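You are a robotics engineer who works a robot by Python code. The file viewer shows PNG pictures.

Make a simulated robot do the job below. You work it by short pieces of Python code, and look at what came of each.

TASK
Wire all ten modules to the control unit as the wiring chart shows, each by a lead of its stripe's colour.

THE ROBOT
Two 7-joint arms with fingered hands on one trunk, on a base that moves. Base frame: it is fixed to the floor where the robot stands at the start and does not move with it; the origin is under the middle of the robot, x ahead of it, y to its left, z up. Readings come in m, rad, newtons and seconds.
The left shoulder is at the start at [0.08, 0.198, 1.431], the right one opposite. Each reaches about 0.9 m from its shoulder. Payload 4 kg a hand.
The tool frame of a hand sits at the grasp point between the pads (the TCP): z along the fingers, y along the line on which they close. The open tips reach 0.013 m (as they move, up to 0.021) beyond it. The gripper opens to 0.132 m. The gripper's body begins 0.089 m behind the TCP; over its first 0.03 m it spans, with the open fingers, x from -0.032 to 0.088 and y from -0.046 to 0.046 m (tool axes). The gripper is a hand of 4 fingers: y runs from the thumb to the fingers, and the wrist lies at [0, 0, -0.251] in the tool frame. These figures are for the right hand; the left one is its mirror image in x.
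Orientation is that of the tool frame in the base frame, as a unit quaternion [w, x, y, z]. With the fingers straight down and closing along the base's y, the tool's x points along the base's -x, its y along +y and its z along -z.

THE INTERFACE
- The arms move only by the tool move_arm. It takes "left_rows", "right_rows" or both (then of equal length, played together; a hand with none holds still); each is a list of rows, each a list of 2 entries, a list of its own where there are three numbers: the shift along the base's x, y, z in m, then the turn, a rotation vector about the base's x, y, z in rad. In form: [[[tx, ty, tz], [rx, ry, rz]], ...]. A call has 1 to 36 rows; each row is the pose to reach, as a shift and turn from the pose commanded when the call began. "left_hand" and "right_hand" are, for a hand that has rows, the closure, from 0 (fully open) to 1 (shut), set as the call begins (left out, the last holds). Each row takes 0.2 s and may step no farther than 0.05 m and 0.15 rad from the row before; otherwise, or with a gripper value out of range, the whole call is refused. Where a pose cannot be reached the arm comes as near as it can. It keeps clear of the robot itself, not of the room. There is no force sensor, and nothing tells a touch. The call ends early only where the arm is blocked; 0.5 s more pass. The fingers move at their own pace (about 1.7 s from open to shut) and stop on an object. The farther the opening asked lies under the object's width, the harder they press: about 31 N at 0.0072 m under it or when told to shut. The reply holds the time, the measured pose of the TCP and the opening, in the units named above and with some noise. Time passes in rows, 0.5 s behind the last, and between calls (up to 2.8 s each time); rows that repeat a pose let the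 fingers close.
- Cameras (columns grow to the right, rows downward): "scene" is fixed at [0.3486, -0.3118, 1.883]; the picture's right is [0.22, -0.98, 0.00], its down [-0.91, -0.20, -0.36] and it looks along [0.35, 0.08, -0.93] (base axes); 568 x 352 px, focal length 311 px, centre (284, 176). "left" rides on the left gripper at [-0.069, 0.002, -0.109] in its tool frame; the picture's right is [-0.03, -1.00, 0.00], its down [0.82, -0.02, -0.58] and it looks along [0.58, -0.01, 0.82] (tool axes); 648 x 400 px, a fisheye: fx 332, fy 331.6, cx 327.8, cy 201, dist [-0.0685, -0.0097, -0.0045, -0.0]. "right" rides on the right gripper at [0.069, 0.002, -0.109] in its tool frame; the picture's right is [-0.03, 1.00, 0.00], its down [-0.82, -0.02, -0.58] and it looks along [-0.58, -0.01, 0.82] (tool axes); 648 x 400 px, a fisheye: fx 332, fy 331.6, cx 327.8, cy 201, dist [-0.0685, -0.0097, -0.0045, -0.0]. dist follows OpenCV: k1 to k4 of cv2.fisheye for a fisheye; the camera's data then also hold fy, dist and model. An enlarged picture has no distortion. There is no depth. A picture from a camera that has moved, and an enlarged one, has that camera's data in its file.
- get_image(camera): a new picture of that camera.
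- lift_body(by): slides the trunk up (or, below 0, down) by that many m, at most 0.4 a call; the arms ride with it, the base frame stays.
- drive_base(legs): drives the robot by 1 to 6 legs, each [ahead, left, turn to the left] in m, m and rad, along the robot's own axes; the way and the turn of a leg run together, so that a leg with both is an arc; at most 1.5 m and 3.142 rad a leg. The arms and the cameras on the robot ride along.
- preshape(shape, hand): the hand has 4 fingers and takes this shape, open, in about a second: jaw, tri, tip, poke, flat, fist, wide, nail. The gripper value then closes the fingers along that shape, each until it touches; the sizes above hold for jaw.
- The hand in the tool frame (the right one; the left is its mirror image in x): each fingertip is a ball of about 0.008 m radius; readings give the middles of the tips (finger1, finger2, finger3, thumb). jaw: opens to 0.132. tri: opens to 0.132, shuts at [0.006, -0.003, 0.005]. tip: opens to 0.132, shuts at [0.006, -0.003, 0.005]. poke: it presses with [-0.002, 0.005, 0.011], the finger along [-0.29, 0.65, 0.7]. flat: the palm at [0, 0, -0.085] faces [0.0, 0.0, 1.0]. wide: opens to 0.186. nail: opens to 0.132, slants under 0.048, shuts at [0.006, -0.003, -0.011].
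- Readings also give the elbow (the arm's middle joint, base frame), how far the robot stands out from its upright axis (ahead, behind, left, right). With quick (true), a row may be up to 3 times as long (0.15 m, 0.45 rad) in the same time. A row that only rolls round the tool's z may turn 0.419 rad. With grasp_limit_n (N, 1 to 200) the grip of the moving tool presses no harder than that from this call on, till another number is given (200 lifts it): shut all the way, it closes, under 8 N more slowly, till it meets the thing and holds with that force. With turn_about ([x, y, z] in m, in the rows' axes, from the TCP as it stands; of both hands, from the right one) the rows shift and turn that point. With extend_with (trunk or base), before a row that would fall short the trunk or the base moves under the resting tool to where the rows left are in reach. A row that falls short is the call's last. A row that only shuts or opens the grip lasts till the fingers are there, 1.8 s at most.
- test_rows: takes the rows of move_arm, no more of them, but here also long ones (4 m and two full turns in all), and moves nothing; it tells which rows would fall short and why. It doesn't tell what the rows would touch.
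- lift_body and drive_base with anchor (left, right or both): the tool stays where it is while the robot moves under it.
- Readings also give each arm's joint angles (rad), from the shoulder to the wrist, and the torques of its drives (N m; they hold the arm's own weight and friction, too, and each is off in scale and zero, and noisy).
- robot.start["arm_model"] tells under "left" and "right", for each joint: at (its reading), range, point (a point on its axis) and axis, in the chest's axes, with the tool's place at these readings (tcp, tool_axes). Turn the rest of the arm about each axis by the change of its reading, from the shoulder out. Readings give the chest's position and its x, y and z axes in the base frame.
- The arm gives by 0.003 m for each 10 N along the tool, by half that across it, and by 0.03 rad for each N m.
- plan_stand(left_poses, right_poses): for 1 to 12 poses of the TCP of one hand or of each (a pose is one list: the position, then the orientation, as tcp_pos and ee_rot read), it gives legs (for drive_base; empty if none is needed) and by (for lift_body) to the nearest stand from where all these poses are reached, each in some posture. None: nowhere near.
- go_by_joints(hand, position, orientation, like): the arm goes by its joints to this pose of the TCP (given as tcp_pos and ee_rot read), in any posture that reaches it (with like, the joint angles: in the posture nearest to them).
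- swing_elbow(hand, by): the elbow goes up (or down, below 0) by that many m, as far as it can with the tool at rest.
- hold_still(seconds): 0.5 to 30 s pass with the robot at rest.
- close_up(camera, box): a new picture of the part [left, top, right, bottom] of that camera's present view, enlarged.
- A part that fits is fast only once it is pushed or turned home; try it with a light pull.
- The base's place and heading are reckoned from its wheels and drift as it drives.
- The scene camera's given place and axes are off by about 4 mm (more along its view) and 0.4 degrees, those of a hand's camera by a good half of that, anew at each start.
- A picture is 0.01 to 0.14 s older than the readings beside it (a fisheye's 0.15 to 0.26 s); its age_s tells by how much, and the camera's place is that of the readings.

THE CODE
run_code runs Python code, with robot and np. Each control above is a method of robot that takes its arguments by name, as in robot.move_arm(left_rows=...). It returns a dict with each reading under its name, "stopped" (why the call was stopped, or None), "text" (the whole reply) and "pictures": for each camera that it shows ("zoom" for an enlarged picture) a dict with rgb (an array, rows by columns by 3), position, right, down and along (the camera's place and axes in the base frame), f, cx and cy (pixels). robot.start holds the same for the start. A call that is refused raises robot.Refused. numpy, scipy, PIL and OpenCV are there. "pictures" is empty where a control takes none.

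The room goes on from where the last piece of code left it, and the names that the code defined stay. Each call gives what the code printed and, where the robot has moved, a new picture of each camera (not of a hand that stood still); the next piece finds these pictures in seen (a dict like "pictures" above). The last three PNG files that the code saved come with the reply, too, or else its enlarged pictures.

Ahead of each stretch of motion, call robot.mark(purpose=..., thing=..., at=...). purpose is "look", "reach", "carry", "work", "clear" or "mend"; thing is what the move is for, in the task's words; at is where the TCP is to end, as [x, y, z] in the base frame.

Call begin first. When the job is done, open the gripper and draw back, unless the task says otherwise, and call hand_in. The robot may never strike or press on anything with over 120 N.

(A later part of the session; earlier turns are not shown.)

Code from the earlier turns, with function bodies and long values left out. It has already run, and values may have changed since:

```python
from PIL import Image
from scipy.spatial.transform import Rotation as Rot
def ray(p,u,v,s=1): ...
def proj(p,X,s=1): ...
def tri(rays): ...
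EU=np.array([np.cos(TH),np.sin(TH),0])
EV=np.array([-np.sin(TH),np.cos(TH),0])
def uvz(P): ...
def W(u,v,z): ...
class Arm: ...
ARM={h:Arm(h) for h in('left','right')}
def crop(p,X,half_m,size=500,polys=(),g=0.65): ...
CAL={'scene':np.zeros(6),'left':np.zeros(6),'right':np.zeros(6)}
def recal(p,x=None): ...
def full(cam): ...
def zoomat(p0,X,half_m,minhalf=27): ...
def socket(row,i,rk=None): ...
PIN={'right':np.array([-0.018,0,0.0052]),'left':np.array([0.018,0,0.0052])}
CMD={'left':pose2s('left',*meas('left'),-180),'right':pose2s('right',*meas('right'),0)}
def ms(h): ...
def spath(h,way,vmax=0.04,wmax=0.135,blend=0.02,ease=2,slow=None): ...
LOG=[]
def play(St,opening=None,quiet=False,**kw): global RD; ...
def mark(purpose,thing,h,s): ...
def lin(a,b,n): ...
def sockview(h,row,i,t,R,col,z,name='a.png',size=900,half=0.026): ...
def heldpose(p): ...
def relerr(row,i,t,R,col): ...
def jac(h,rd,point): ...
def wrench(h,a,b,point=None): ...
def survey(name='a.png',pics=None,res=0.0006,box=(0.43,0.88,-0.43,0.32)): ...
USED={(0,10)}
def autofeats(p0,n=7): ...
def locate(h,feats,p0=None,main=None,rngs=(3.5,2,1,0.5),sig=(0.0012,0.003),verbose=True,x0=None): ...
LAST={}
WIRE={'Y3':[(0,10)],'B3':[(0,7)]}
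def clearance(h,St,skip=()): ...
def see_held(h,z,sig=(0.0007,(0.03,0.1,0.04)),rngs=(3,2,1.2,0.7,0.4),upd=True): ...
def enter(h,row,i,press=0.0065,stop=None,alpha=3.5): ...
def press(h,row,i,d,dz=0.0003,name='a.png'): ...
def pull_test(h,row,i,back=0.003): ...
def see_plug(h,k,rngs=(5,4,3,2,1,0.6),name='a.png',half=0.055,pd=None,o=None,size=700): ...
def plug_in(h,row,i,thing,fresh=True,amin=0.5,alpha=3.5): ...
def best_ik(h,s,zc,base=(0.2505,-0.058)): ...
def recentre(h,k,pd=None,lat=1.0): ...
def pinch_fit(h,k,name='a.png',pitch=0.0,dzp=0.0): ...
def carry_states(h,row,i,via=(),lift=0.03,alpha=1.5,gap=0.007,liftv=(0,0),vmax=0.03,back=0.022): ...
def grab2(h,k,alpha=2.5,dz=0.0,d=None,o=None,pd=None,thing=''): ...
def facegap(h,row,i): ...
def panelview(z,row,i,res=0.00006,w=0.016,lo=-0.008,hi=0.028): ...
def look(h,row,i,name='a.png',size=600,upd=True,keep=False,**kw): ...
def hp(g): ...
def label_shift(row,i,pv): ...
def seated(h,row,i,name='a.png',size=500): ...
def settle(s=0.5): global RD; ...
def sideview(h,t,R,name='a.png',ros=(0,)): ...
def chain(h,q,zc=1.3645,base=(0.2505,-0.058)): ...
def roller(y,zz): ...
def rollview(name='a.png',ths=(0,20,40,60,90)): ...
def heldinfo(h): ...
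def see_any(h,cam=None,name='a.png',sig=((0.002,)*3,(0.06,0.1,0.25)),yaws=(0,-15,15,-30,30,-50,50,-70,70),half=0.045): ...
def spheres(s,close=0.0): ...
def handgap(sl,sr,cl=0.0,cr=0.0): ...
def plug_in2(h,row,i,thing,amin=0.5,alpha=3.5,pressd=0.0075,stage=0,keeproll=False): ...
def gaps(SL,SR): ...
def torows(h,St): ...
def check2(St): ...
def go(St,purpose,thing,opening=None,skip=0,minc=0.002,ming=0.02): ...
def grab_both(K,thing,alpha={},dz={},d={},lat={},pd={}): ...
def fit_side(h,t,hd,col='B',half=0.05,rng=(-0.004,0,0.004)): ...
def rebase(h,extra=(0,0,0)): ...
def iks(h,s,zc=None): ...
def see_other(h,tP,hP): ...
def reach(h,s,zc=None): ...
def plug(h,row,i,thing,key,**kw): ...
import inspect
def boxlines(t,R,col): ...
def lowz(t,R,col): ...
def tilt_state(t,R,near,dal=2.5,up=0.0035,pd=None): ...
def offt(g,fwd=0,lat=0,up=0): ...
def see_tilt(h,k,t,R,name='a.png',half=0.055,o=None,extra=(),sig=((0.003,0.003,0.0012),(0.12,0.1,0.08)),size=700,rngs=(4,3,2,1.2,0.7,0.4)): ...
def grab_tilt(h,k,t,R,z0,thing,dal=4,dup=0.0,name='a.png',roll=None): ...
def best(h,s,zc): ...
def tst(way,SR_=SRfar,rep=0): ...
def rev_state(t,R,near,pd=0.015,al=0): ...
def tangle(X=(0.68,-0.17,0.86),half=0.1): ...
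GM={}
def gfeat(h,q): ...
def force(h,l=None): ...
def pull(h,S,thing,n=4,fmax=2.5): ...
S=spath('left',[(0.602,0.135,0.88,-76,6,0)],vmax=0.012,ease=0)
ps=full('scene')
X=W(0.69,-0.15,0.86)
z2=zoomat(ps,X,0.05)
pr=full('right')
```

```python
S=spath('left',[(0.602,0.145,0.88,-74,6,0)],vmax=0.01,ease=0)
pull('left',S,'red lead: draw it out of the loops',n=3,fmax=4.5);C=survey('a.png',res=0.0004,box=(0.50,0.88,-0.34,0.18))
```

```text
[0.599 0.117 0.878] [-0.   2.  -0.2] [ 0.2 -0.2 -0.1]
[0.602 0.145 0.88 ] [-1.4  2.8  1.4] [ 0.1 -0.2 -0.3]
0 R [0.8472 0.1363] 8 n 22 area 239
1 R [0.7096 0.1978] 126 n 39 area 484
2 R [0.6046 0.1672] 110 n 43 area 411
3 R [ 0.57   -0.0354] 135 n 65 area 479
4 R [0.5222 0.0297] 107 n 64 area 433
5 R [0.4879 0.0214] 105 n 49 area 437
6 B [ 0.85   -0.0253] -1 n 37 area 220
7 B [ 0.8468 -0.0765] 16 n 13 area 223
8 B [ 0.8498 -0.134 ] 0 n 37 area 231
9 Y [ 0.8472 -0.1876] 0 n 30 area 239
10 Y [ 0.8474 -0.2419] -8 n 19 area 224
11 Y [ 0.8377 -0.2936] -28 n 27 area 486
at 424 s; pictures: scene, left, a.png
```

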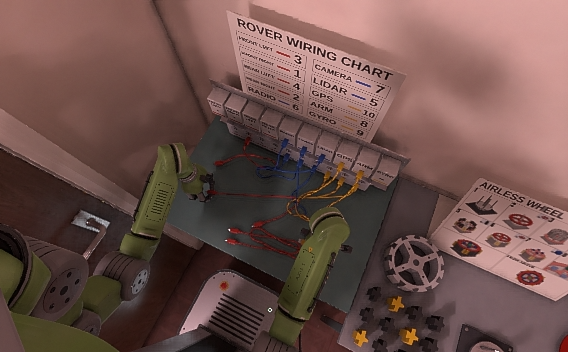

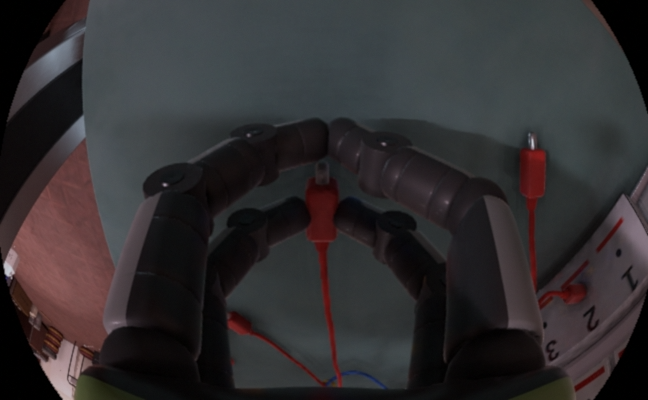

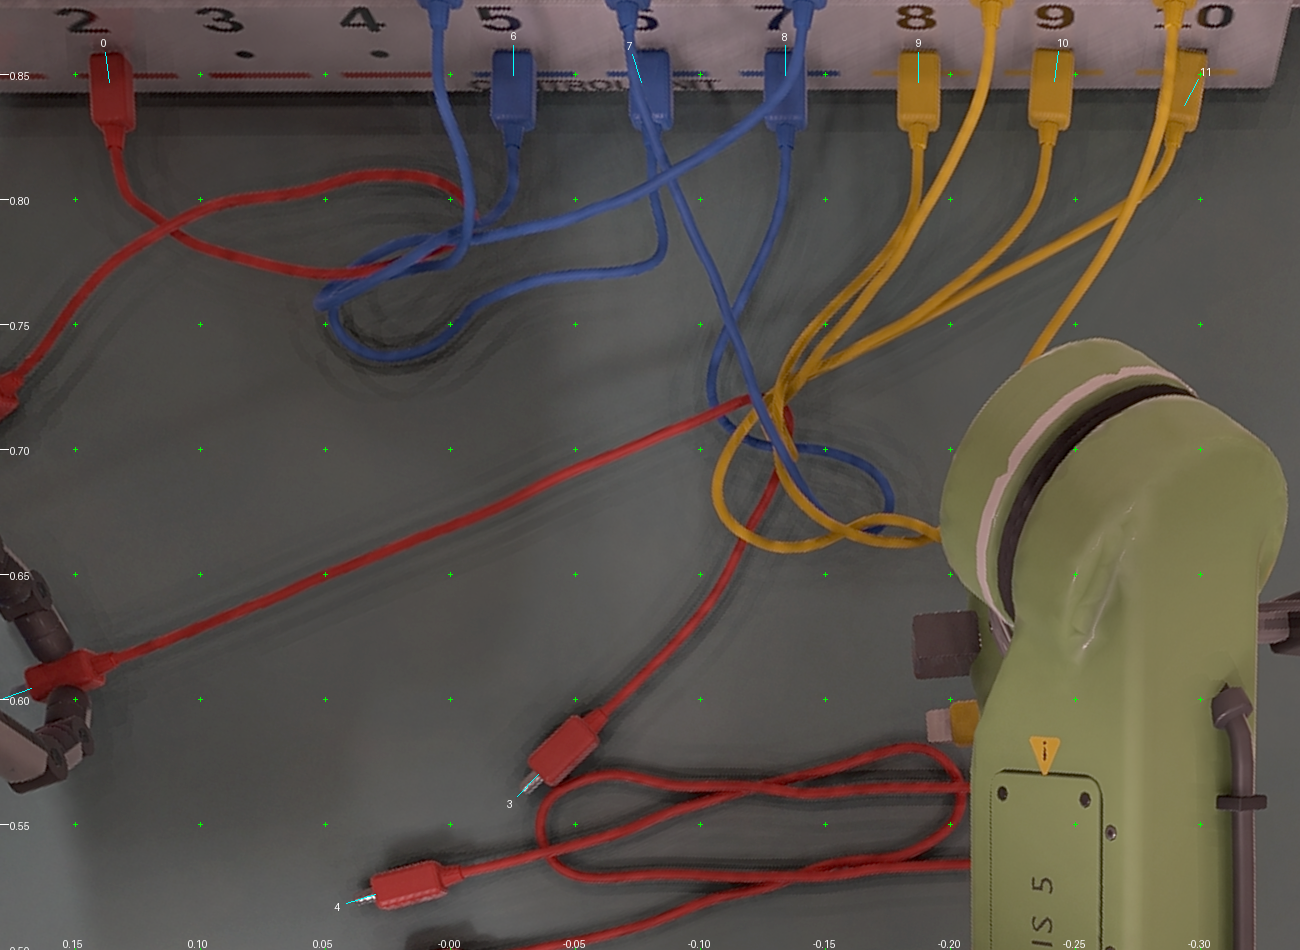

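```python
S=spath('left',[(0.596,0.06,0.868,-70,4,0),(0.61,-0.03,0.858,-62,2,0),(0.628,-0.085,0.856,-57,2,0)],vmax=0.02)
ok=go({'left':S},'mend','red lead: slacken the knot');print(force('left'))
C=survey('a.png',res=0.0004,box=(0.50,0.88,-0.40,0.12))
pr=full('right');X=W(0.71,-0.22,0.86);z=zoomat(pr,X,0.07);Image.fromarray(crop(z,X,0.07,800,[])).save('b.png')
```

```text
left t=430.5 [ 0.629  -0.0854  0.8573] [-56.8   1.8  -0. ] err mm [ 1.  -0.4  1.3] deg [ 0.2 -0.2 -0. ] w=9.8 q [-0.53 -0.2   0.86  1.08  2.44  2.11  0.39]
[ 0.5 -0.5 -0.1]
0 R [0.8572 0.1358] 2 n 54 area 216
1 R [0.7094 0.1979] 128 n 41 area 481
2 R [ 0.5862 -0.0525] -46 n 49 area 386
3 R [0.4879 0.0215] 105 n 49 area 436
4 B [ 0.8503 -0.0255] -1 n 44 area 225
5 B [ 0.8585 -0.0797] 2 n 52 area 207
6 B [ 0.8391 -0.1465] -68 n 27 area 215
7 Y [ 0.8582 -0.188 ] -3 n 52 area 241
8 Y [ 0.8474 -0.2411] -4 n 21 area 231
9 Y [ 0.8449 -0.2991] -32 n 26 area 267
at 431 s; pictures: scene, left, a.png, b.png
```

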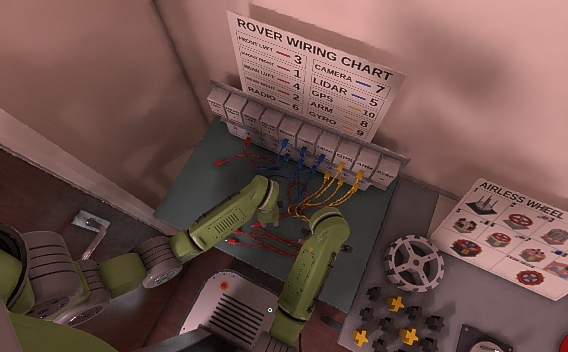

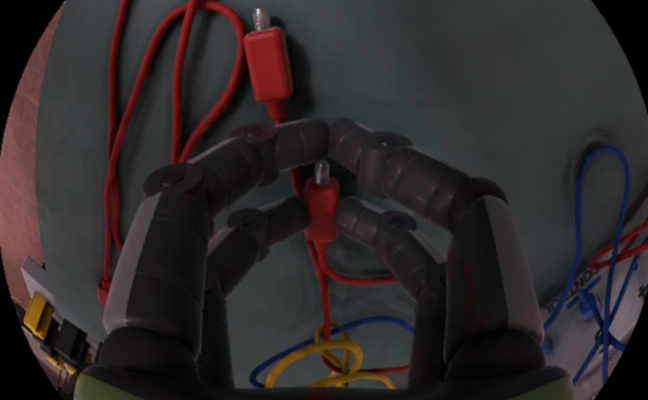

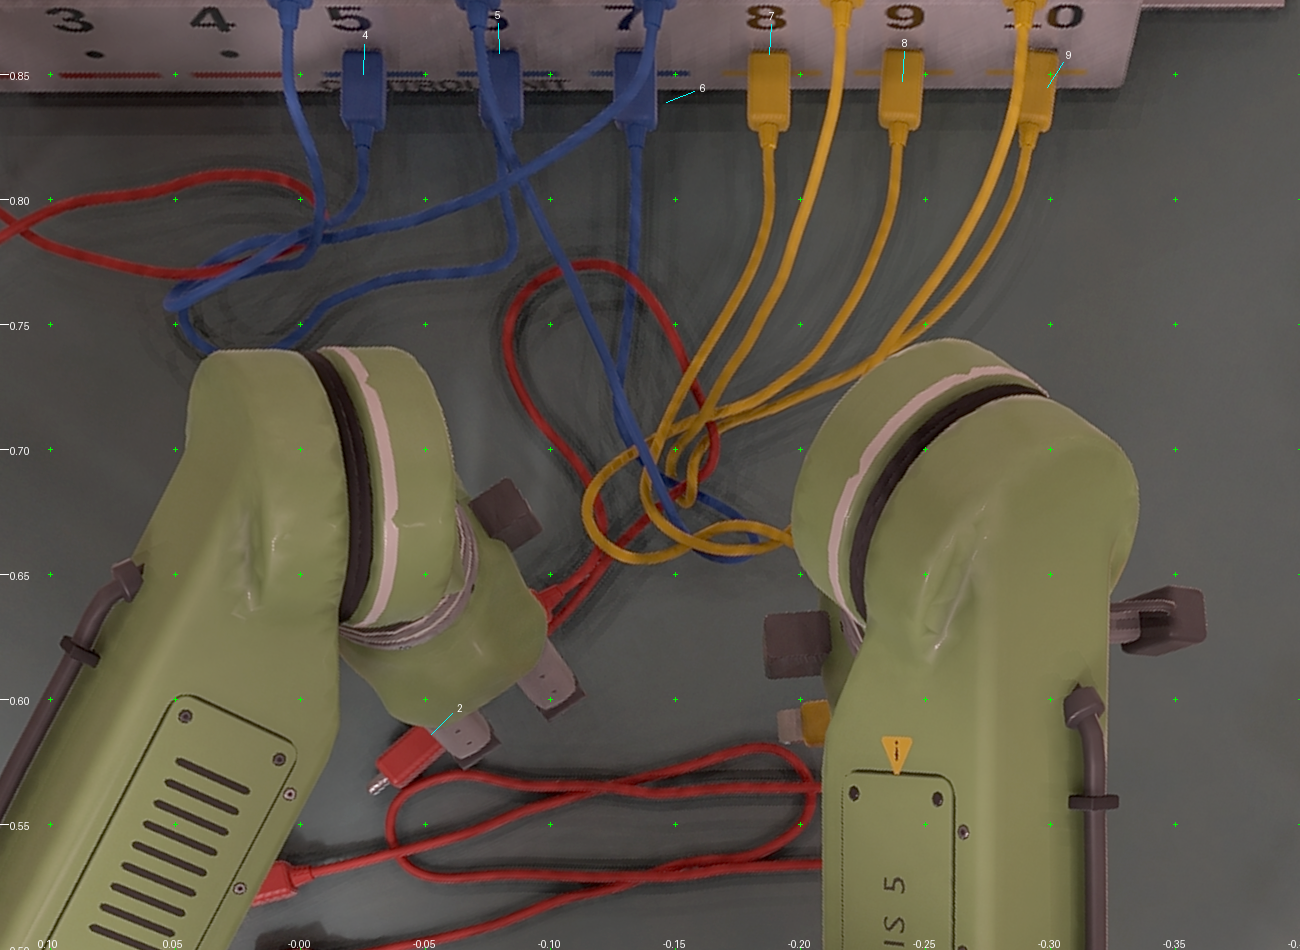

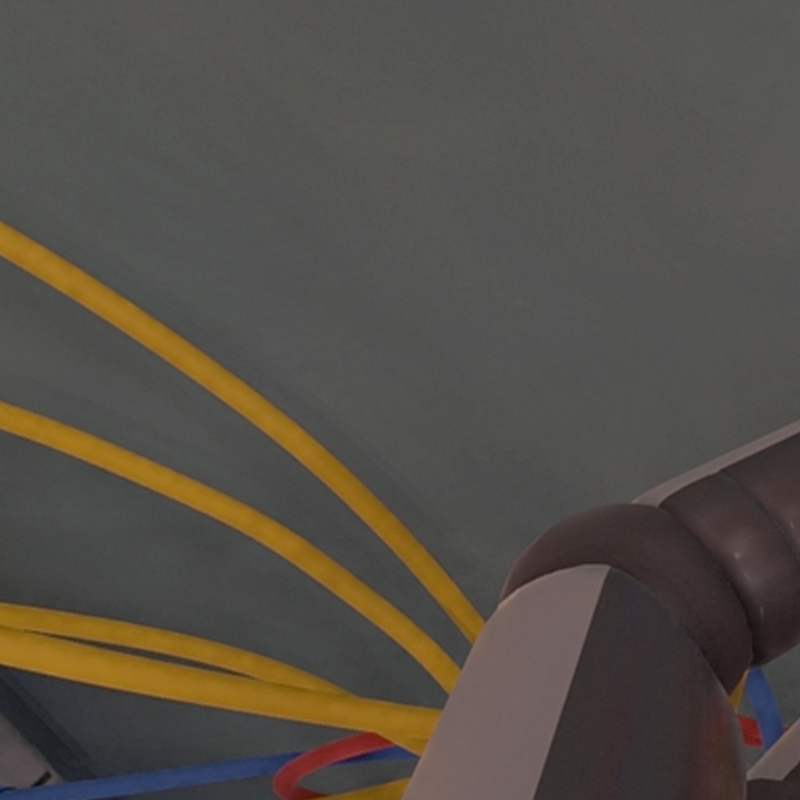

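```python
ps=full('scene');X=W(0.69,-0.15,0.86);z2=zoomat(ps,X,0.05);Image.fromarray(crop(z2,X,0.055,1000,[])).save('a.png')
pl=full('left');z=zoomat(pl,X,0.06);Image.fromarray(crop(z,X,0.06,900,[])).save('b.png');print(uvz(ps['position']),uvz(pl['position']))
```

```text
[ 0.4156 -0.229   1.8821] [ 0.5772 -0.0112  0.9664]
at 431 s; pictures: a.png, b.png
```

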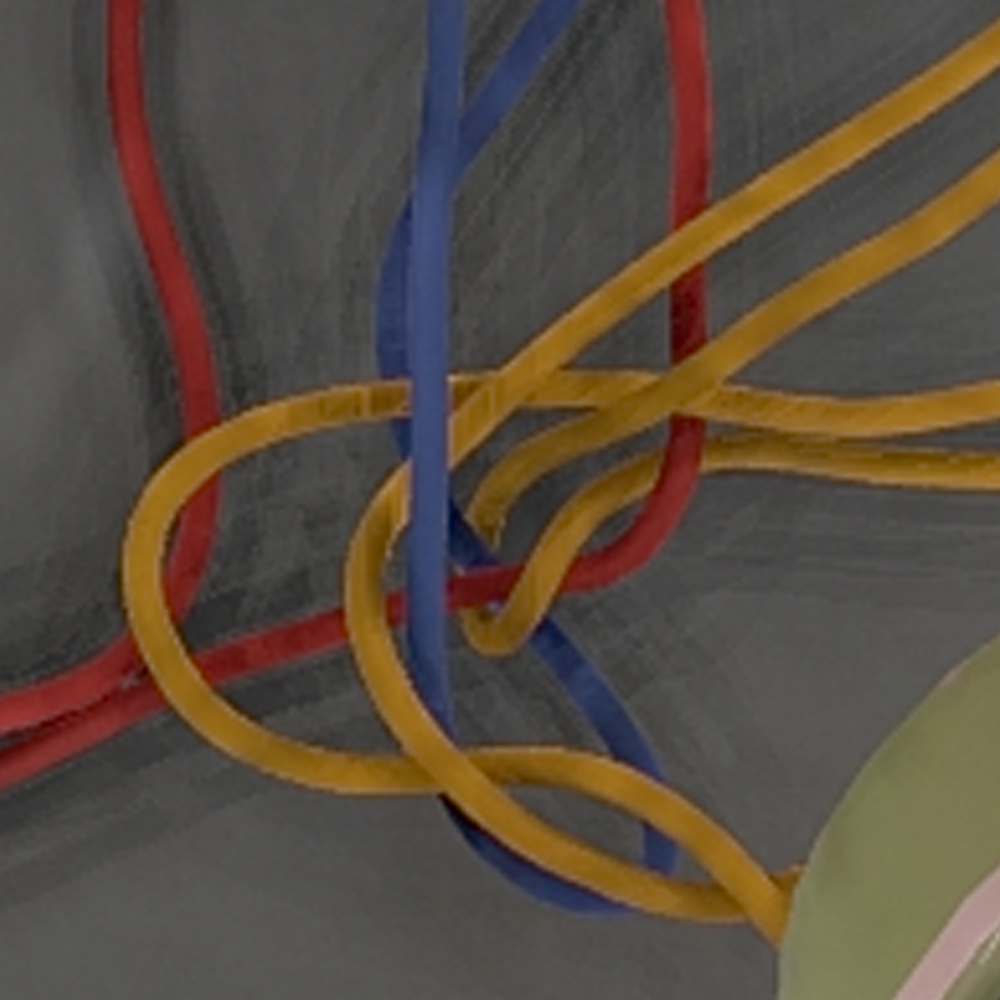

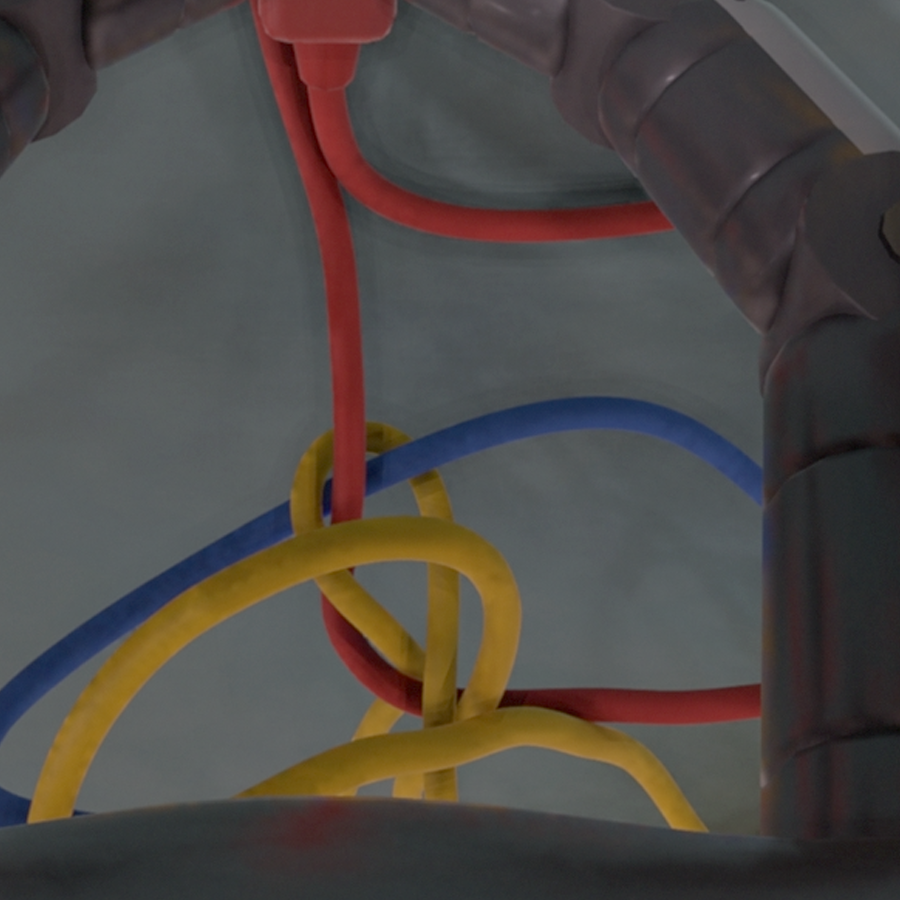

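```python
S=carry_states('right',1,10,via=[(0.645,-0.28,0.975,55,2,0),(0.72,-0.335,1.005,12,0,0)],lift=0.012,liftv=(0.008,-0.008),gap=0.004,alpha=1.0)
ok=go({'right':S},'carry','yellow lead, plug for GYRO')
if ok:
    settle();print(force('right'),force('left'));print(look('right',1,10,'a.png'));C=survey('b.png',res=0.0004,box=(0.50,0.88,-0.40,0.12))
```

```text
end [ 0.8114 -0.3486  0.9926  1.3102  5.037   0.3453] rows 18 clearance (0.0164, (1, 9), 17, 2) every row is in reach

right t=435.2 [ 0.8104 -0.3488  0.9921] [1.2 4.9 0.3] err mm [-1.  -0.2 -0.5] deg [-0.1 -0.1 -0.1] w=9.5 q [0.19 0.32 0.77 0.86 2.27 2.38 0.47]
[ 0.1 -0.  -0.3] [-0.1 -0.4 -0.4]
locate [ 0.8 -0.  -0.7] +- [0.5  0.35 0.35] [-0.9  1.  -0.5] h1.10:28/0.2 s1.7:19/0.1 s0.7:17/0.2
held [18.89  0.13 -5.57 -0.54 -8.18 -0.02] n 61 res 0.49
tip: ahead -3.03 left -1.06 up -2.35 | front face: ahead -12.02 left -1.14 up -1.84 | yaw 0.5 pitch -3.3 roll 0.3
hand-CMD [ 0.8 -0.6 -0.4 -0.1 -0.1 -0.1]
(array([-0.003 , -0.0011, -0.0023]), array([-0.012 , -0.0011, -0.0018]), array([ 0.5012, -3.2539,  0.2912]))
0 R [0.8561 0.1359] 4 n 46 area 223
1 R [0.7093 0.198 ] 127 n 40 area 482
2 R [ 0.5839 -0.0547] -44 n 44 area 260
3 R [ 0.57   -0.2704] -85 n 31 area 393
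4 R [ 0.5377 -0.2625] -97 n 44 area 280
5 R [0.4879 0.0214] 105 n 44 area 435
6 B [ 0.8501 -0.0255] -1 n 43 area 225
7 B [ 0.847  -0.0768] 16 n 13 area 204
8 B [ 0.8497 -0.134 ] 0 n 35 area 224
9 Y [ 0.8582 -0.188 ] -2 n 53 area 240
10 Y [ 0.8475 -0.242 ] -8 n 21 area 225
11 Y [ 0.8446 -0.2994] -32 n 27 area 278
12 Y [ 0.7435 -0.2632] -36 n 25 area 252
at 440 s; pictures: scene, right, left, a.png, b.png
```

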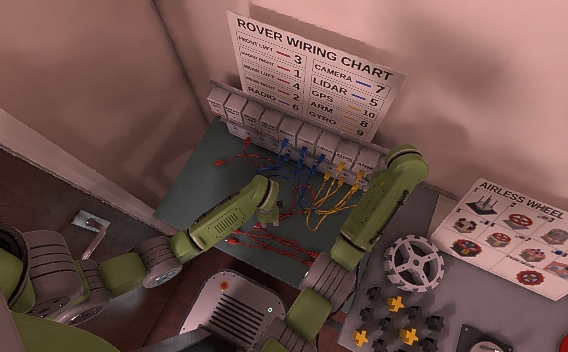

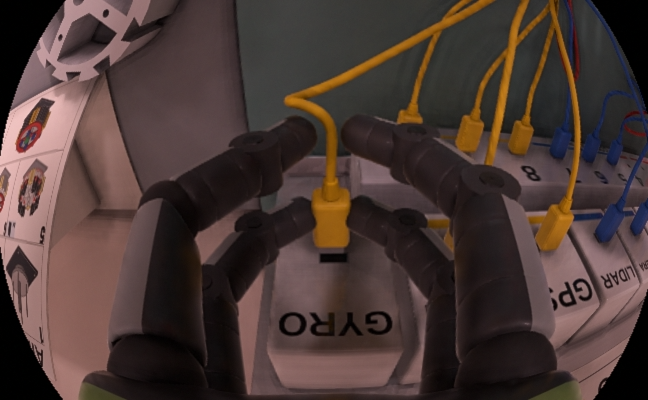

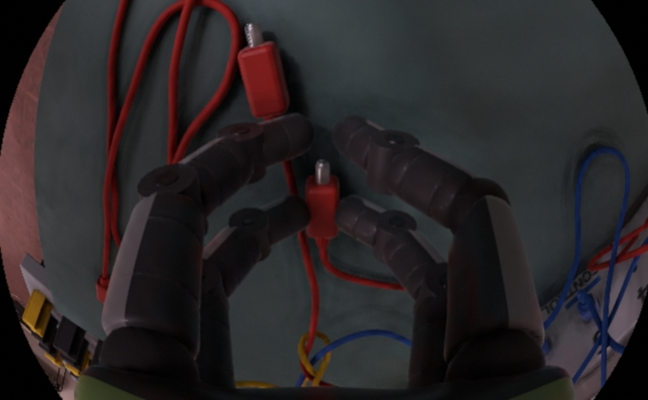

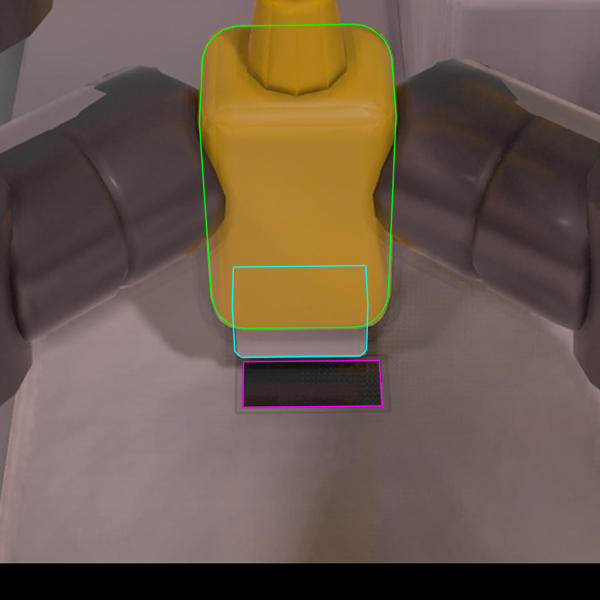

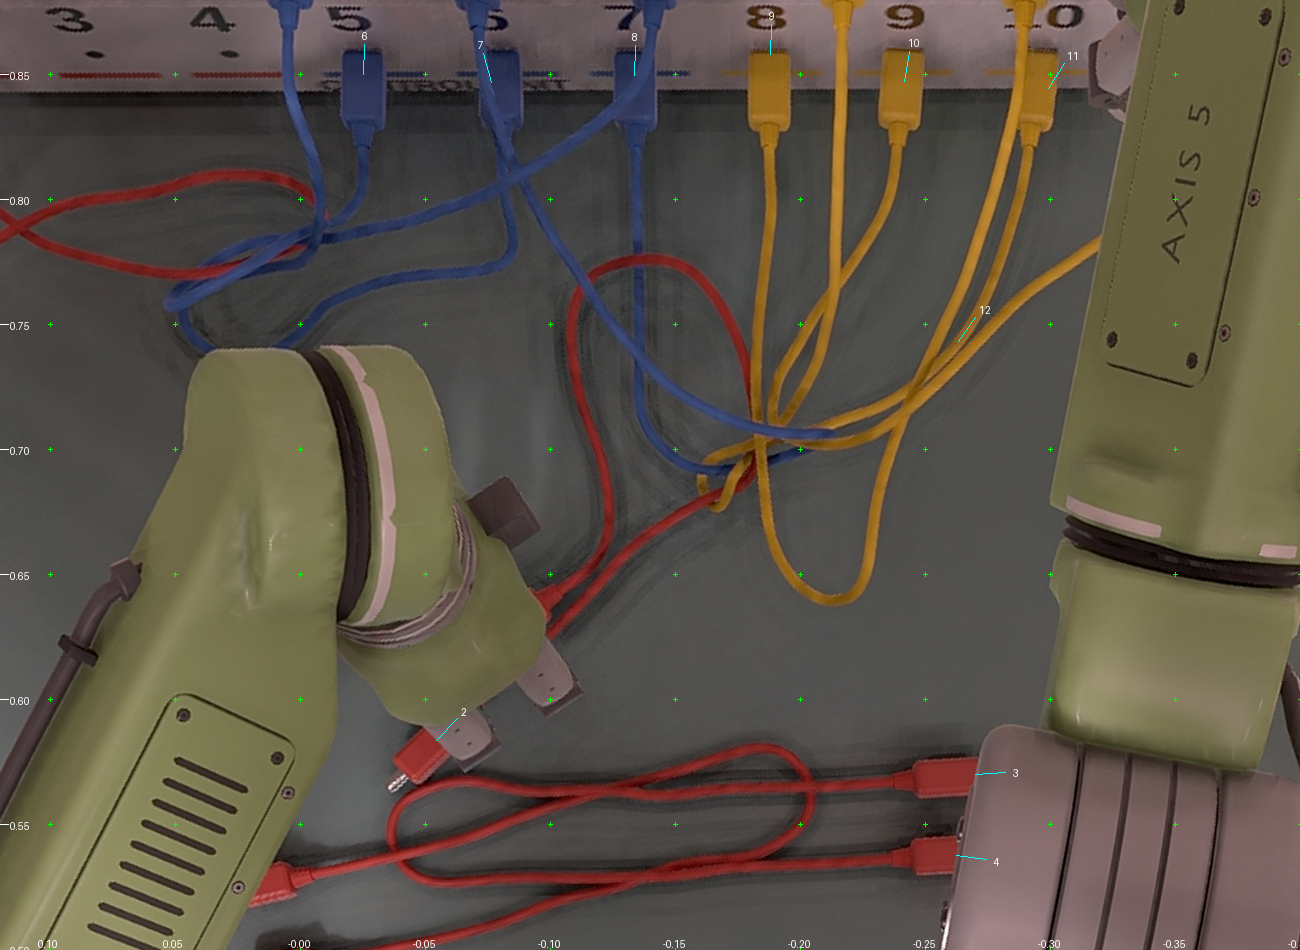

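```python
ok=plug('right',1,10,'yellow lead, plug for GYRO','Y2');print(ok)
```

```text
right t=441.0 [ 0.8117 -0.3475  0.9922] [ 0.9  8.5 -0.2] err mm [ 0.6 -0.2 -0.4] deg [ 0.  -0.4 -0.2] w=9.6 q [0.19 0.25 0.77 0.96 2.31 2.33 0.52]
locate [ 0.9  1.3 -0.4] +- [0.5  0.37 0.35] [ 4.3 -0.4 -3.9] h1.10:17/0.2 s1.7:20/0.7 s0.7:18/0.6
held [18.78  0.16 -5.57 -0.57 -8.43  0.07] n 64 res 0.46
tip: ahead -3.85 left 0.23 up -1.47 | front face: ahead -12.85 left 0.24 up -1.50 | yaw -0.1 pitch 0.2 roll 0.3
hand-CMD [ 0.1 -0.4 -1.2 -0.2 -0.4  0.1]
mouth force [ 3.   0.4 -0.2]
locate [-0.   0.9  0.5] +- [0.5  0.35 0.34] [-0.1 -0.1  1. ] h1.10:15/0.1 s1.7:19/0.1 s0.7:17/0.1
held [ 18.37  -0.03  -6.36  -1.05 -10.81   0.04] n 57 res 0.64
tip: ahead 2.67 left -0.17 up -1.21 | front face: ahead -6.32 left -0.12 up -0.86 | yaw -0.3 pitch -2.2 roll 0.1
hand-CMD [-0.1 -0.4 -0.8  0.1 -0.4 -0.1]
push force [17.4 -0.4 -1.3]
locate [ 0.3  2.  -2.2] +- [0.57 0.42 0.49] [ 6.8  0.5 -5.6] h1.10:11/0.5 s1.7:18/2.4
held [17.57  0.16 -6.14 -0.84 -9.41 -0.22] n 55 res 0.74
tip: ahead 9.60 left 0.97 up -3.76 | front face: ahead 0.60 left 1.04 up -3.60 | yaw -0.5 pitch -1.0 roll 0.4
hand-CMD [-6.1  0.7 -3.7 -0.4 -0.6  0.5]
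label shift left 1.0 up -1.4 match 0.97
gap mm 1.49 (raw 2.82)
force [21.  -0.3 -0.8]
locate [ 0.1  1.8 -2.8] +- [0.55 0.42 0.48] [ 7.6  0.9 -6.8] h1.10:10/0.5 s1.7:18/1.1
held [16.98  0.12 -6.08 -0.79 -8.95 -0.26] n 56 res 0.87
tip: ahead 10.34 left 2.15 up -4.31 | front face: ahead 1.34 left 2.23 up -4.19 | yaw -0.5 pitch -0.8 roll 0.4
hand-CMD [-7.   1.9 -4.5 -0.5 -0.8  0.5]
label shift left 2.1 up -1.5 match 0.96
gap mm 1.21 (raw 2.64)
NOT HOME
{'Y3': [(0, 10), (1, 8)], 'B3': [(0, 7), (1, 6)], 'R1': [(0, 2)], 'Y1': [(0, 8), (1, 9)], 'Y2': [(0, 9)], 'B2': [(0, 5), (1, 7)], 'B1': [(0, 6), (1, 5)]}
False
at 448 s; pictures: scene, right, a.png
```

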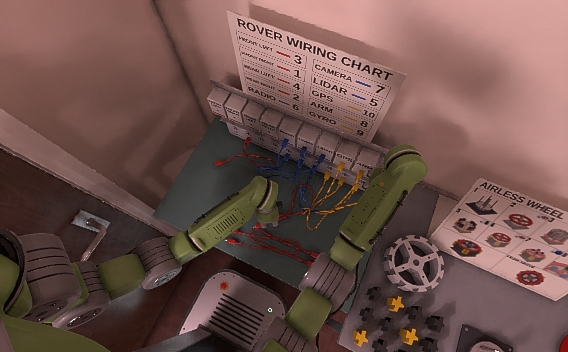

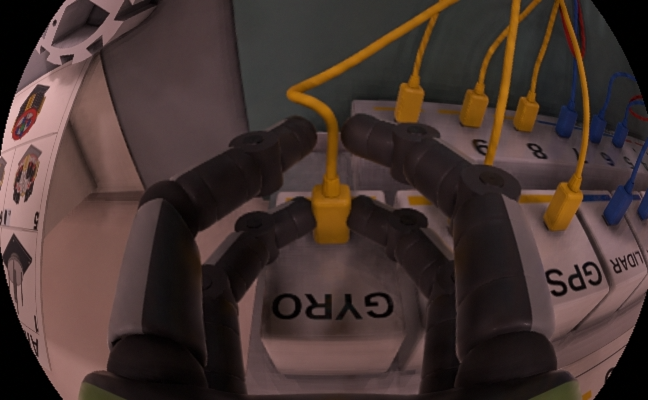

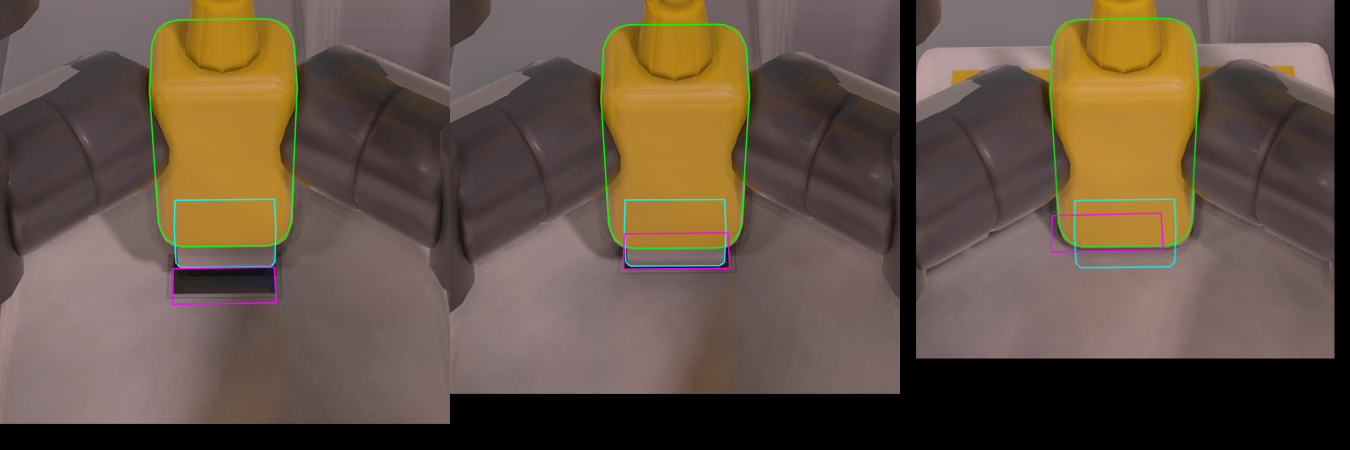

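```python
h='right';print(CMD[h],ms(h))
base=LAST[h]['base'];u0=ms(h)[0]
# unloaded aim = where the hand really stands, then 3 mm more
mark('work','yellow lead, plug for GYRO: light pull',h,CMD[h]+[-0.0095,0,0,0,0,0])
play({h:lin(CMD[h],np.r_[u0-0.0005-0.003,CMD[h][1:]],3)});settle();print(wrench(h,base,LOG[-1])[0].round(1),force(h),'hand moved %.1f'%((ms(h)[0]-u0)*1000))
p0=full(h);print(autofeats(p0));x,V=locate(h,[f for f in autofeats(p0) if f!=(1,10)],p0)
t,R=heldpose(p0);z=zoomat(p0,[t-0.024*R[:,0],socket(1,10)],0.017);recal(z,CAL[h]+x);t,R=see_held(h,z);print(relerr(1,10,t,R,'Y'))
sockview(h,1,10,t,R,'Y',z,'a.png',700,0.028)
ps=full('scene');X=socket(1,9)-0.015*EU-0.02*EV;Image.fromarray(crop(zoomat(ps,X,0.07),X,0.07,700,[])).save('b.png')
```

```text
[ 0.8342 -0.3475  0.9941  0.8567  8.9874  0.0083] [ 0.8253 -0.3486  0.9922  0.7413  8.1833  0.0427]
right t=449.5 [ 0.8238 -0.3478  0.9922] [ 0.9  8.6 -0.3] err mm [ 2.  -0.3 -1.8] deg [ 0.  -0.4 -0.3] w=9.5 q [0.18 0.3  0.74 0.93 2.33 2.3  0.54]
[-7.2  0.3  1.8] [-8.   0.3  1.5] hand moved -1.7
[(1, 10), (1, 7), (0, 9), (0, 8), (1, 6), (0, 7), (0, 6)]
locate [0.2 0.7 0.5] +- [0.76 0.8  0.54] [ 1.8 -0.3  0.1] s1.7:18/0.2 s0.7:17/0.2
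held [ 17.78  -0.13  -6.33  -1.39 -11.5   -0.73] n 58 res 0.58
tip: ahead 8.89 left -0.70 up -0.90 | front face: ahead -0.10 left -0.60 up -0.46 | yaw -0.7 pitch -2.8 roll -0.6
(array([ 0.0089, -0.0007, -0.0009]), array([-0.0001, -0.0006, -0.0005]), array([-0.6572, -2.7948, -0.6092]))
at 450 s; pictures: scene, a.png, b.png
```

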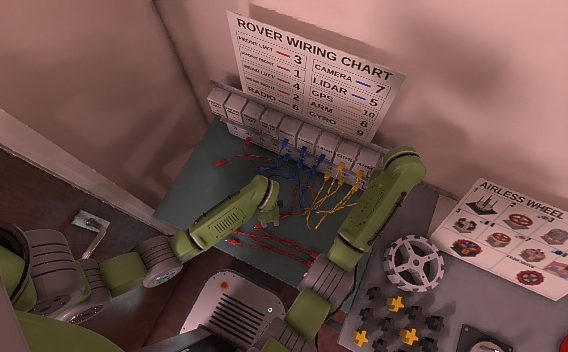

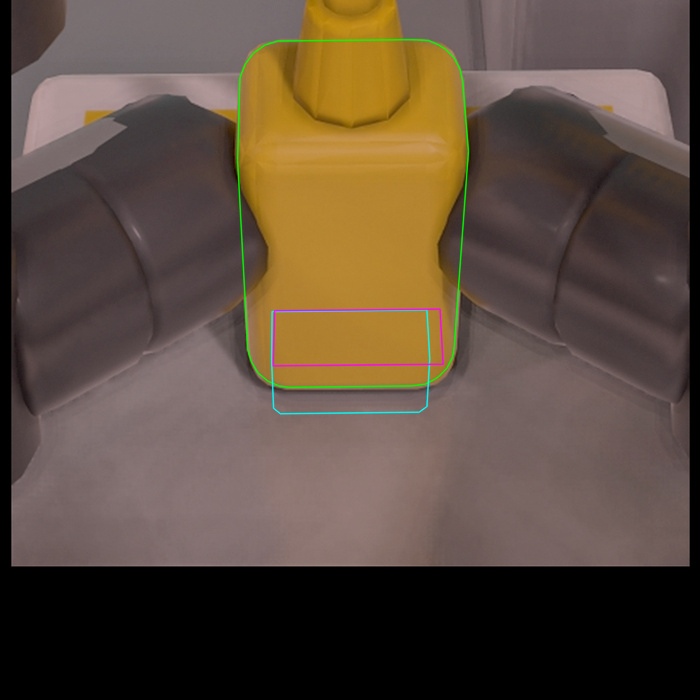

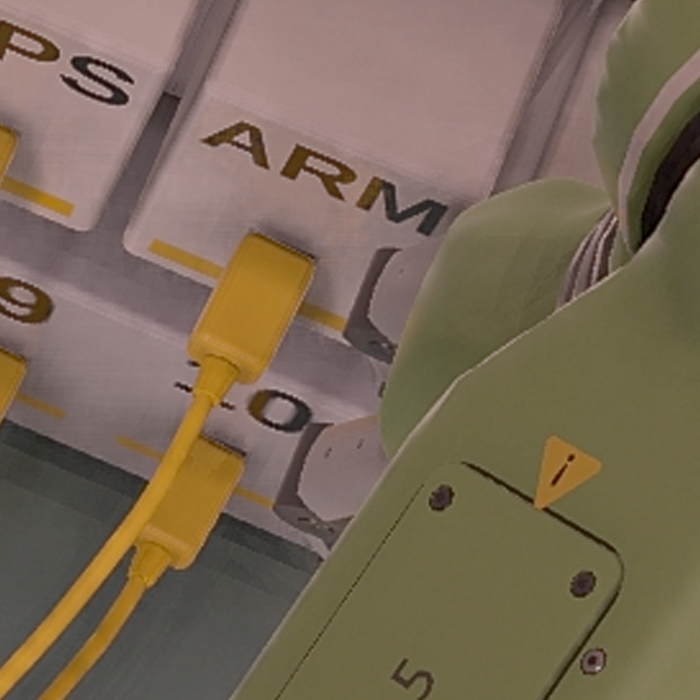

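```python
USED.add((1,10));WIRE['Y2'].append((1,10))
ps=full('scene');X=W(0.695,-0.185,0.86);z2=zoomat(ps,X,0.05);Image.fromarray(crop(z2,X,0.055,1000,[])).save('a.png')
pl=full('left');zl=zoomat(pl,X,0.06);Image.fromarray(crop(zl,X,0.06,900,[])).save('b.png')
pr=full('right');zr=zoomat(pr,X+[0.02,0,0.01],0.07);print(proj(pr,X))
if zr is not None: Image.fromarray(crop(zr,X+[0.02,0,0.01],0.07,900,[])).save('c.png')
```

```text
[[538.1467 -30.2418]]
at 450 s; pictures: a.png, b.png, c.png
```

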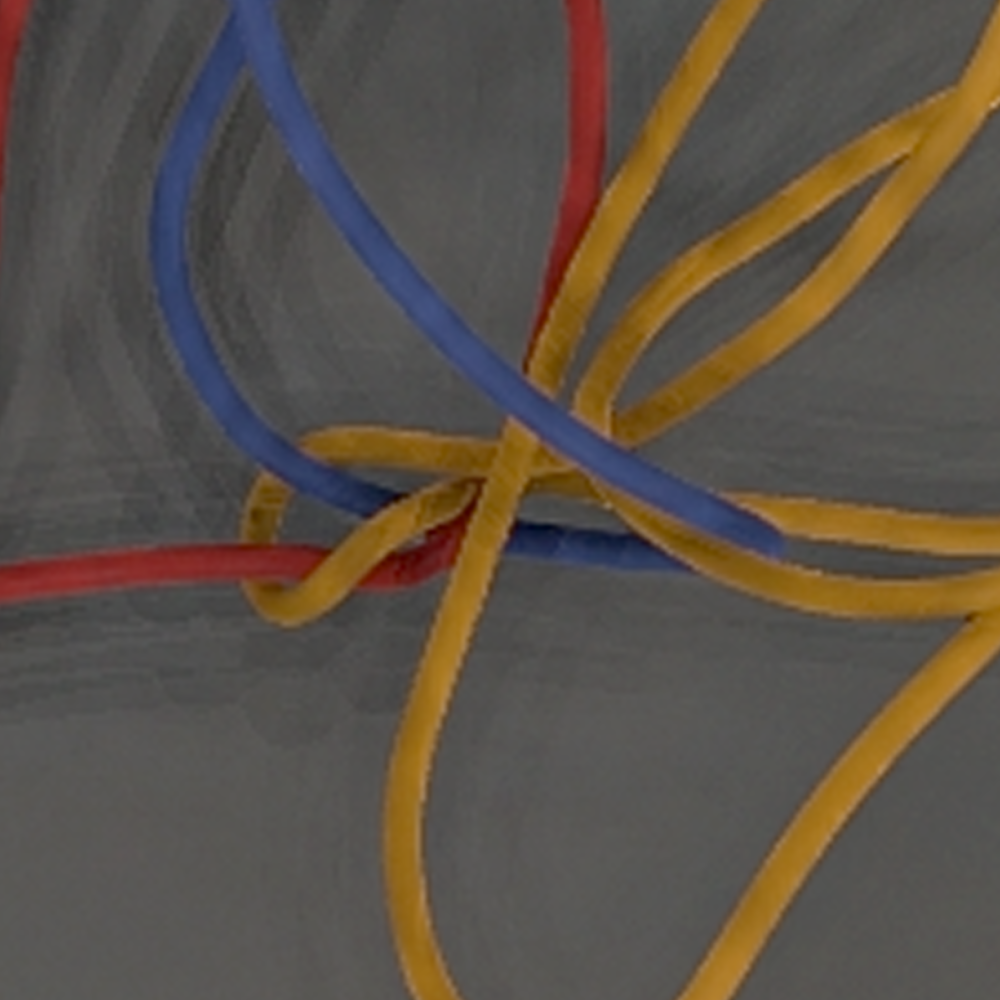

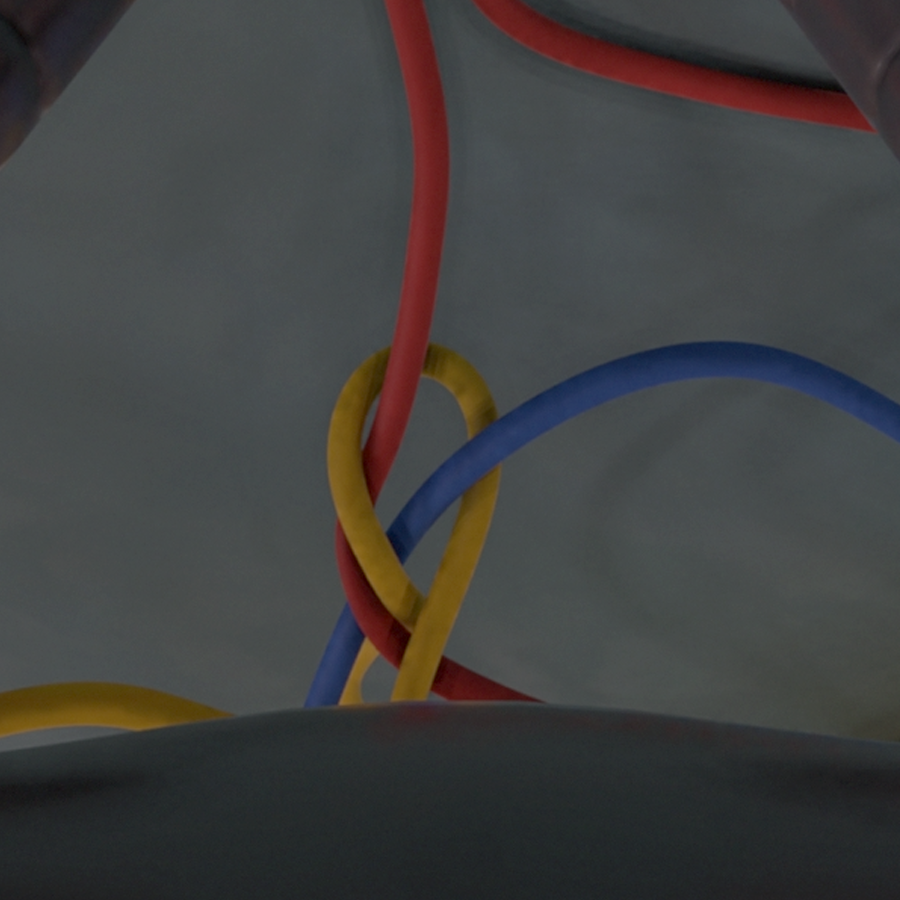

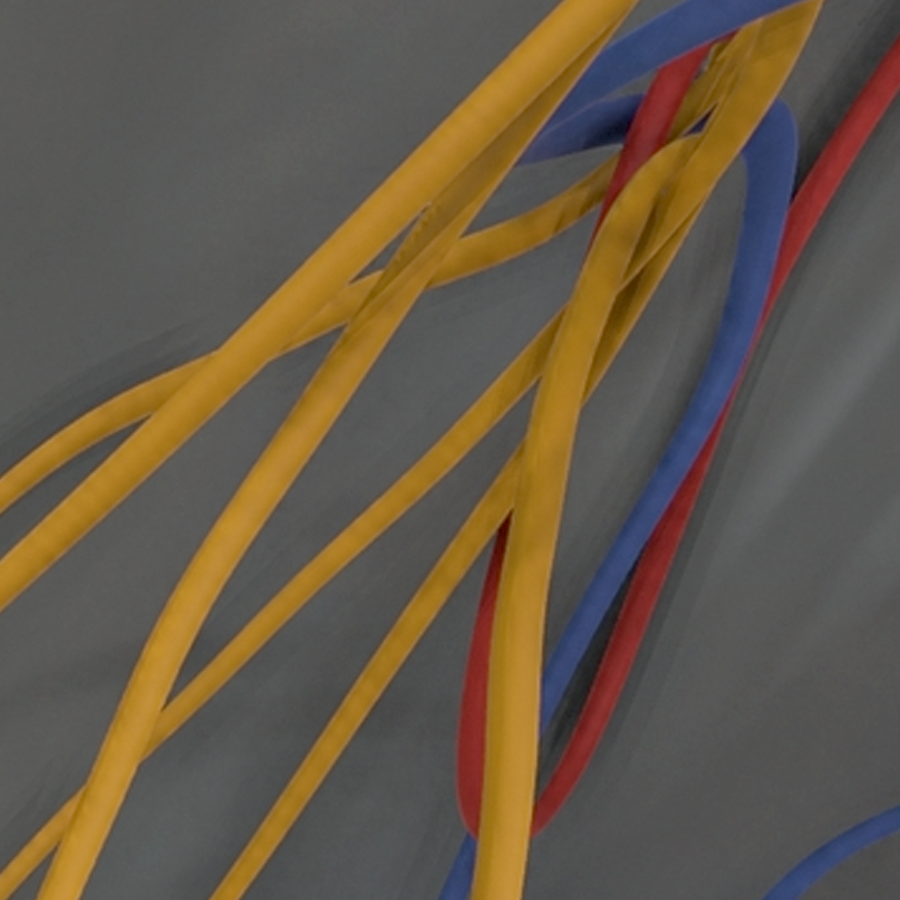

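```python
def cropray(p,X,half_m,size,xy):
    c=proj(p,X)[0];hp=half_m*p['f']/((X-p['position'])@np.array(p['along']));s=size/(2*hp)
    q=(np.array(xy,float)-size/2+0.5)/s+c;return ray(p,q[0],q[1])
def dens(P,n=20):
    P=np.array(P,float);t=np.linspace(0,len(P)-1,(len(P)-1)*n+1);return np.c_[np.interp(t,range(len(P)),P[:,0]),np.interp(t,range(len(P)),P[:,1])]
def curve3(A,PA,B,PB,zr=(0.838,1.0)):
    RB_=[cropray(*B,xy) for xy in dens(PB)];ob=RB_[0][0];DB=np.array([d for o,d in RB_]);out=[]
    for xy in PA:
        o,d=cropray(*A,xy);n=np.cross(ob-o,d);n/=np.linalg.norm(n);s=DB@n;k=np.where(s[:-1]*s[1:]<=0)[0]
        c=[uvz(tri([(o,d),(ob,DB[j])])[0]) for j in k];c=[x.round(4) for x in c if zr[0]<x[2]<zr[1]];print('  ',xy,c);out.append(c)
    return out
A=(z2,X,0.055,1000);B=(zl,X,0.06,900);Cc=(zr,X+[0.02,0,0.01],0.07,900)
print('Y3');curve3(A,[(620,430),(500,457),(400,445),(320,445),(275,480),(260,530),(262,580),(285,610),(320,585),(370,535),(430,500),(480,480),(580,485),(750,510)],B,[(408,700),(440,610),(475,520),(487,450),(475,395),(440,360),(400,358),(360,390),(345,450),(358,510),(390,570),(415,615),(385,645),(350,700)])
print('R4');curve3(A,[(0,583),(100,570),(200,562),(300,563),(380,572),(430,555),(465,520),(540,350)],B,[(405,0),(428,120),(430,220),(410,340),(395,410),(372,470),(348,530),(355,585),(390,640),(450,675),(530,705)])
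print('B3low');curve3(A,[(185,140),(168,240),(190,340),(250,430),(320,478),(390,505),(520,538),(690,555)],B,[(900,420),(800,372),(720,358),(620,375),(520,425),(440,490),(400,540),(345,630),(320,700)])
print('Y1 front');curve3(A,[(440,680),(405,820),(420,970)],B,[(0,705),(80,700),(160,705),(230,725)])
print('Y3 upper (right cam)');curve3(A,[(990,50),(900,200),(820,300),(720,370)],Cc,[(495,900),(510,650),(535,480),(575,320),(620,220),(690,140)])
print('Y3 lower (right cam)');curve3(A,[(750,510),(870,525),(1000,535)],Cc,[(0,495),(100,410),(220,365),(350,300),(470,255),(600,190)])
print('Y2 upper');curve3(A,[(700,555),(800,595),(900,600),(1000,585)],Cc,[(0,590),(200,390),(400,200),(610,0)])
```

```text
Y3
   (620, 430) []
   (500, 457) [array([ 0.6945, -0.1839,  0.8778]), array([ 0.6996, -0.183 ,  0.8595])]
   (400, 445) []
   (320, 445) []
   (275, 480) [array([ 0.6841, -0.1624,  0.8687])]
   (260, 530) [array([ 0.6797, -0.1629,  0.8636]), array([ 0.6734, -0.1644,  0.8873])]
   (262, 580) [array([ 0.6748, -0.1653,  0.8628]), array([ 0.6702, -0.1665,  0.8803])]
   (285, 610) [array([ 0.6722, -0.1691,  0.8653]), array([ 0.6705, -0.1695,  0.8718])]
   (320, 585) [array([ 0.678 , -0.1711,  0.8591]), array([ 0.6734, -0.1721,  0.8769])]
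   (370, 535) [array([ 0.6863, -0.1736,  0.856 ]), array([ 0.6795, -0.175 ,  0.8813])]
   (430, 500) [array([ 0.693 , -0.1779,  0.8553]), array([ 0.6854, -0.1793,  0.8829]), array([ 0.6845, -0.1794,  0.8866])]
   (480, 480) [array([ 0.6975, -0.1819,  0.855 ])]
   (580, 485) [array([ 0.7039, -0.1919,  0.8471]), array([ 0.6953, -0.193 ,  0.8775]), array([ 0.6954, -0.193 ,  0.8777])]
   (750, 510) [array([ 0.7039, -0.2104,  0.8663]), array([ 0.7017, -0.2106,  0.8745])]
R4
   (0, 583) [array([ 0.6617, -0.1398,  0.8644])]
   (100, 570) [array([ 0.6658, -0.1496,  0.8722]), array([ 0.6618, -0.1509,  0.8883]), array([ 0.6608, -0.1512,  0.8925])]
   (200, 562) [array([ 0.6667, -0.1603,  0.8903])]
   (300, 563) [array([ 0.6723, -0.1697,  0.8861])]
   (380, 572) [array([ 0.6765, -0.1776,  0.8805])]
   (430, 555) [array([ 0.6801, -0.1817,  0.8821])]
   (465, 520) [array([ 0.6846, -0.1837,  0.8843])]
   (540, 350) [array([ 0.7041, -0.1835,  0.8884])]
B3low
   (185, 140) [array([ 0.7161, -0.137 ,  0.8658])]
   (168, 240) [array([ 0.705 , -0.1401,  0.8652])]
   (190, 340) [array([ 0.6952, -0.1472,  0.8667])]
   (250, 430) [array([ 0.6879, -0.1576,  0.8699])]
   (320, 478) [array([ 0.6855, -0.1669,  0.8724])]
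   (390, 505) [array([ 0.6857, -0.1751,  0.8733])]
   (520, 538) [array([ 0.6878, -0.1894,  0.8756])]
   (690, 555) [array([ 0.6947, -0.2067,  0.8729])]
Y1 front
   (440, 680) [array([ 0.6643, -0.1889,  0.8964])]
   (405, 820) [array([ 0.6488, -0.1917,  0.8975])]
   (420, 970) []
Y3 upper (right cam)
   (990, 50) [array([ 0.7377, -0.2147,  0.9433])]
   (900, 200) [array([ 0.7233, -0.2124,  0.9297])]
   (820, 300) [array([ 0.713 , -0.209 ,  0.9193])]
   (720, 370) [array([ 0.7051, -0.2023,  0.9071])]
Y3 lower (right cam)
   (750, 510) [array([ 0.6998, -0.2107,  0.8808])]
   (870, 525) [array([ 0.7051, -0.223 ,  0.8765])]
   (1000, 535) [array([ 0.7087, -0.2361,  0.8813])]
Y2 upper
   (700, 555) [array([ 0.7007, -0.2072,  0.8528])]
   (800, 595) [array([ 0.6873, -0.2195,  0.9034])]
   (900, 600) []
   (1000, 585) []
at 450 s; pictures: none, as the robot has not moved
```

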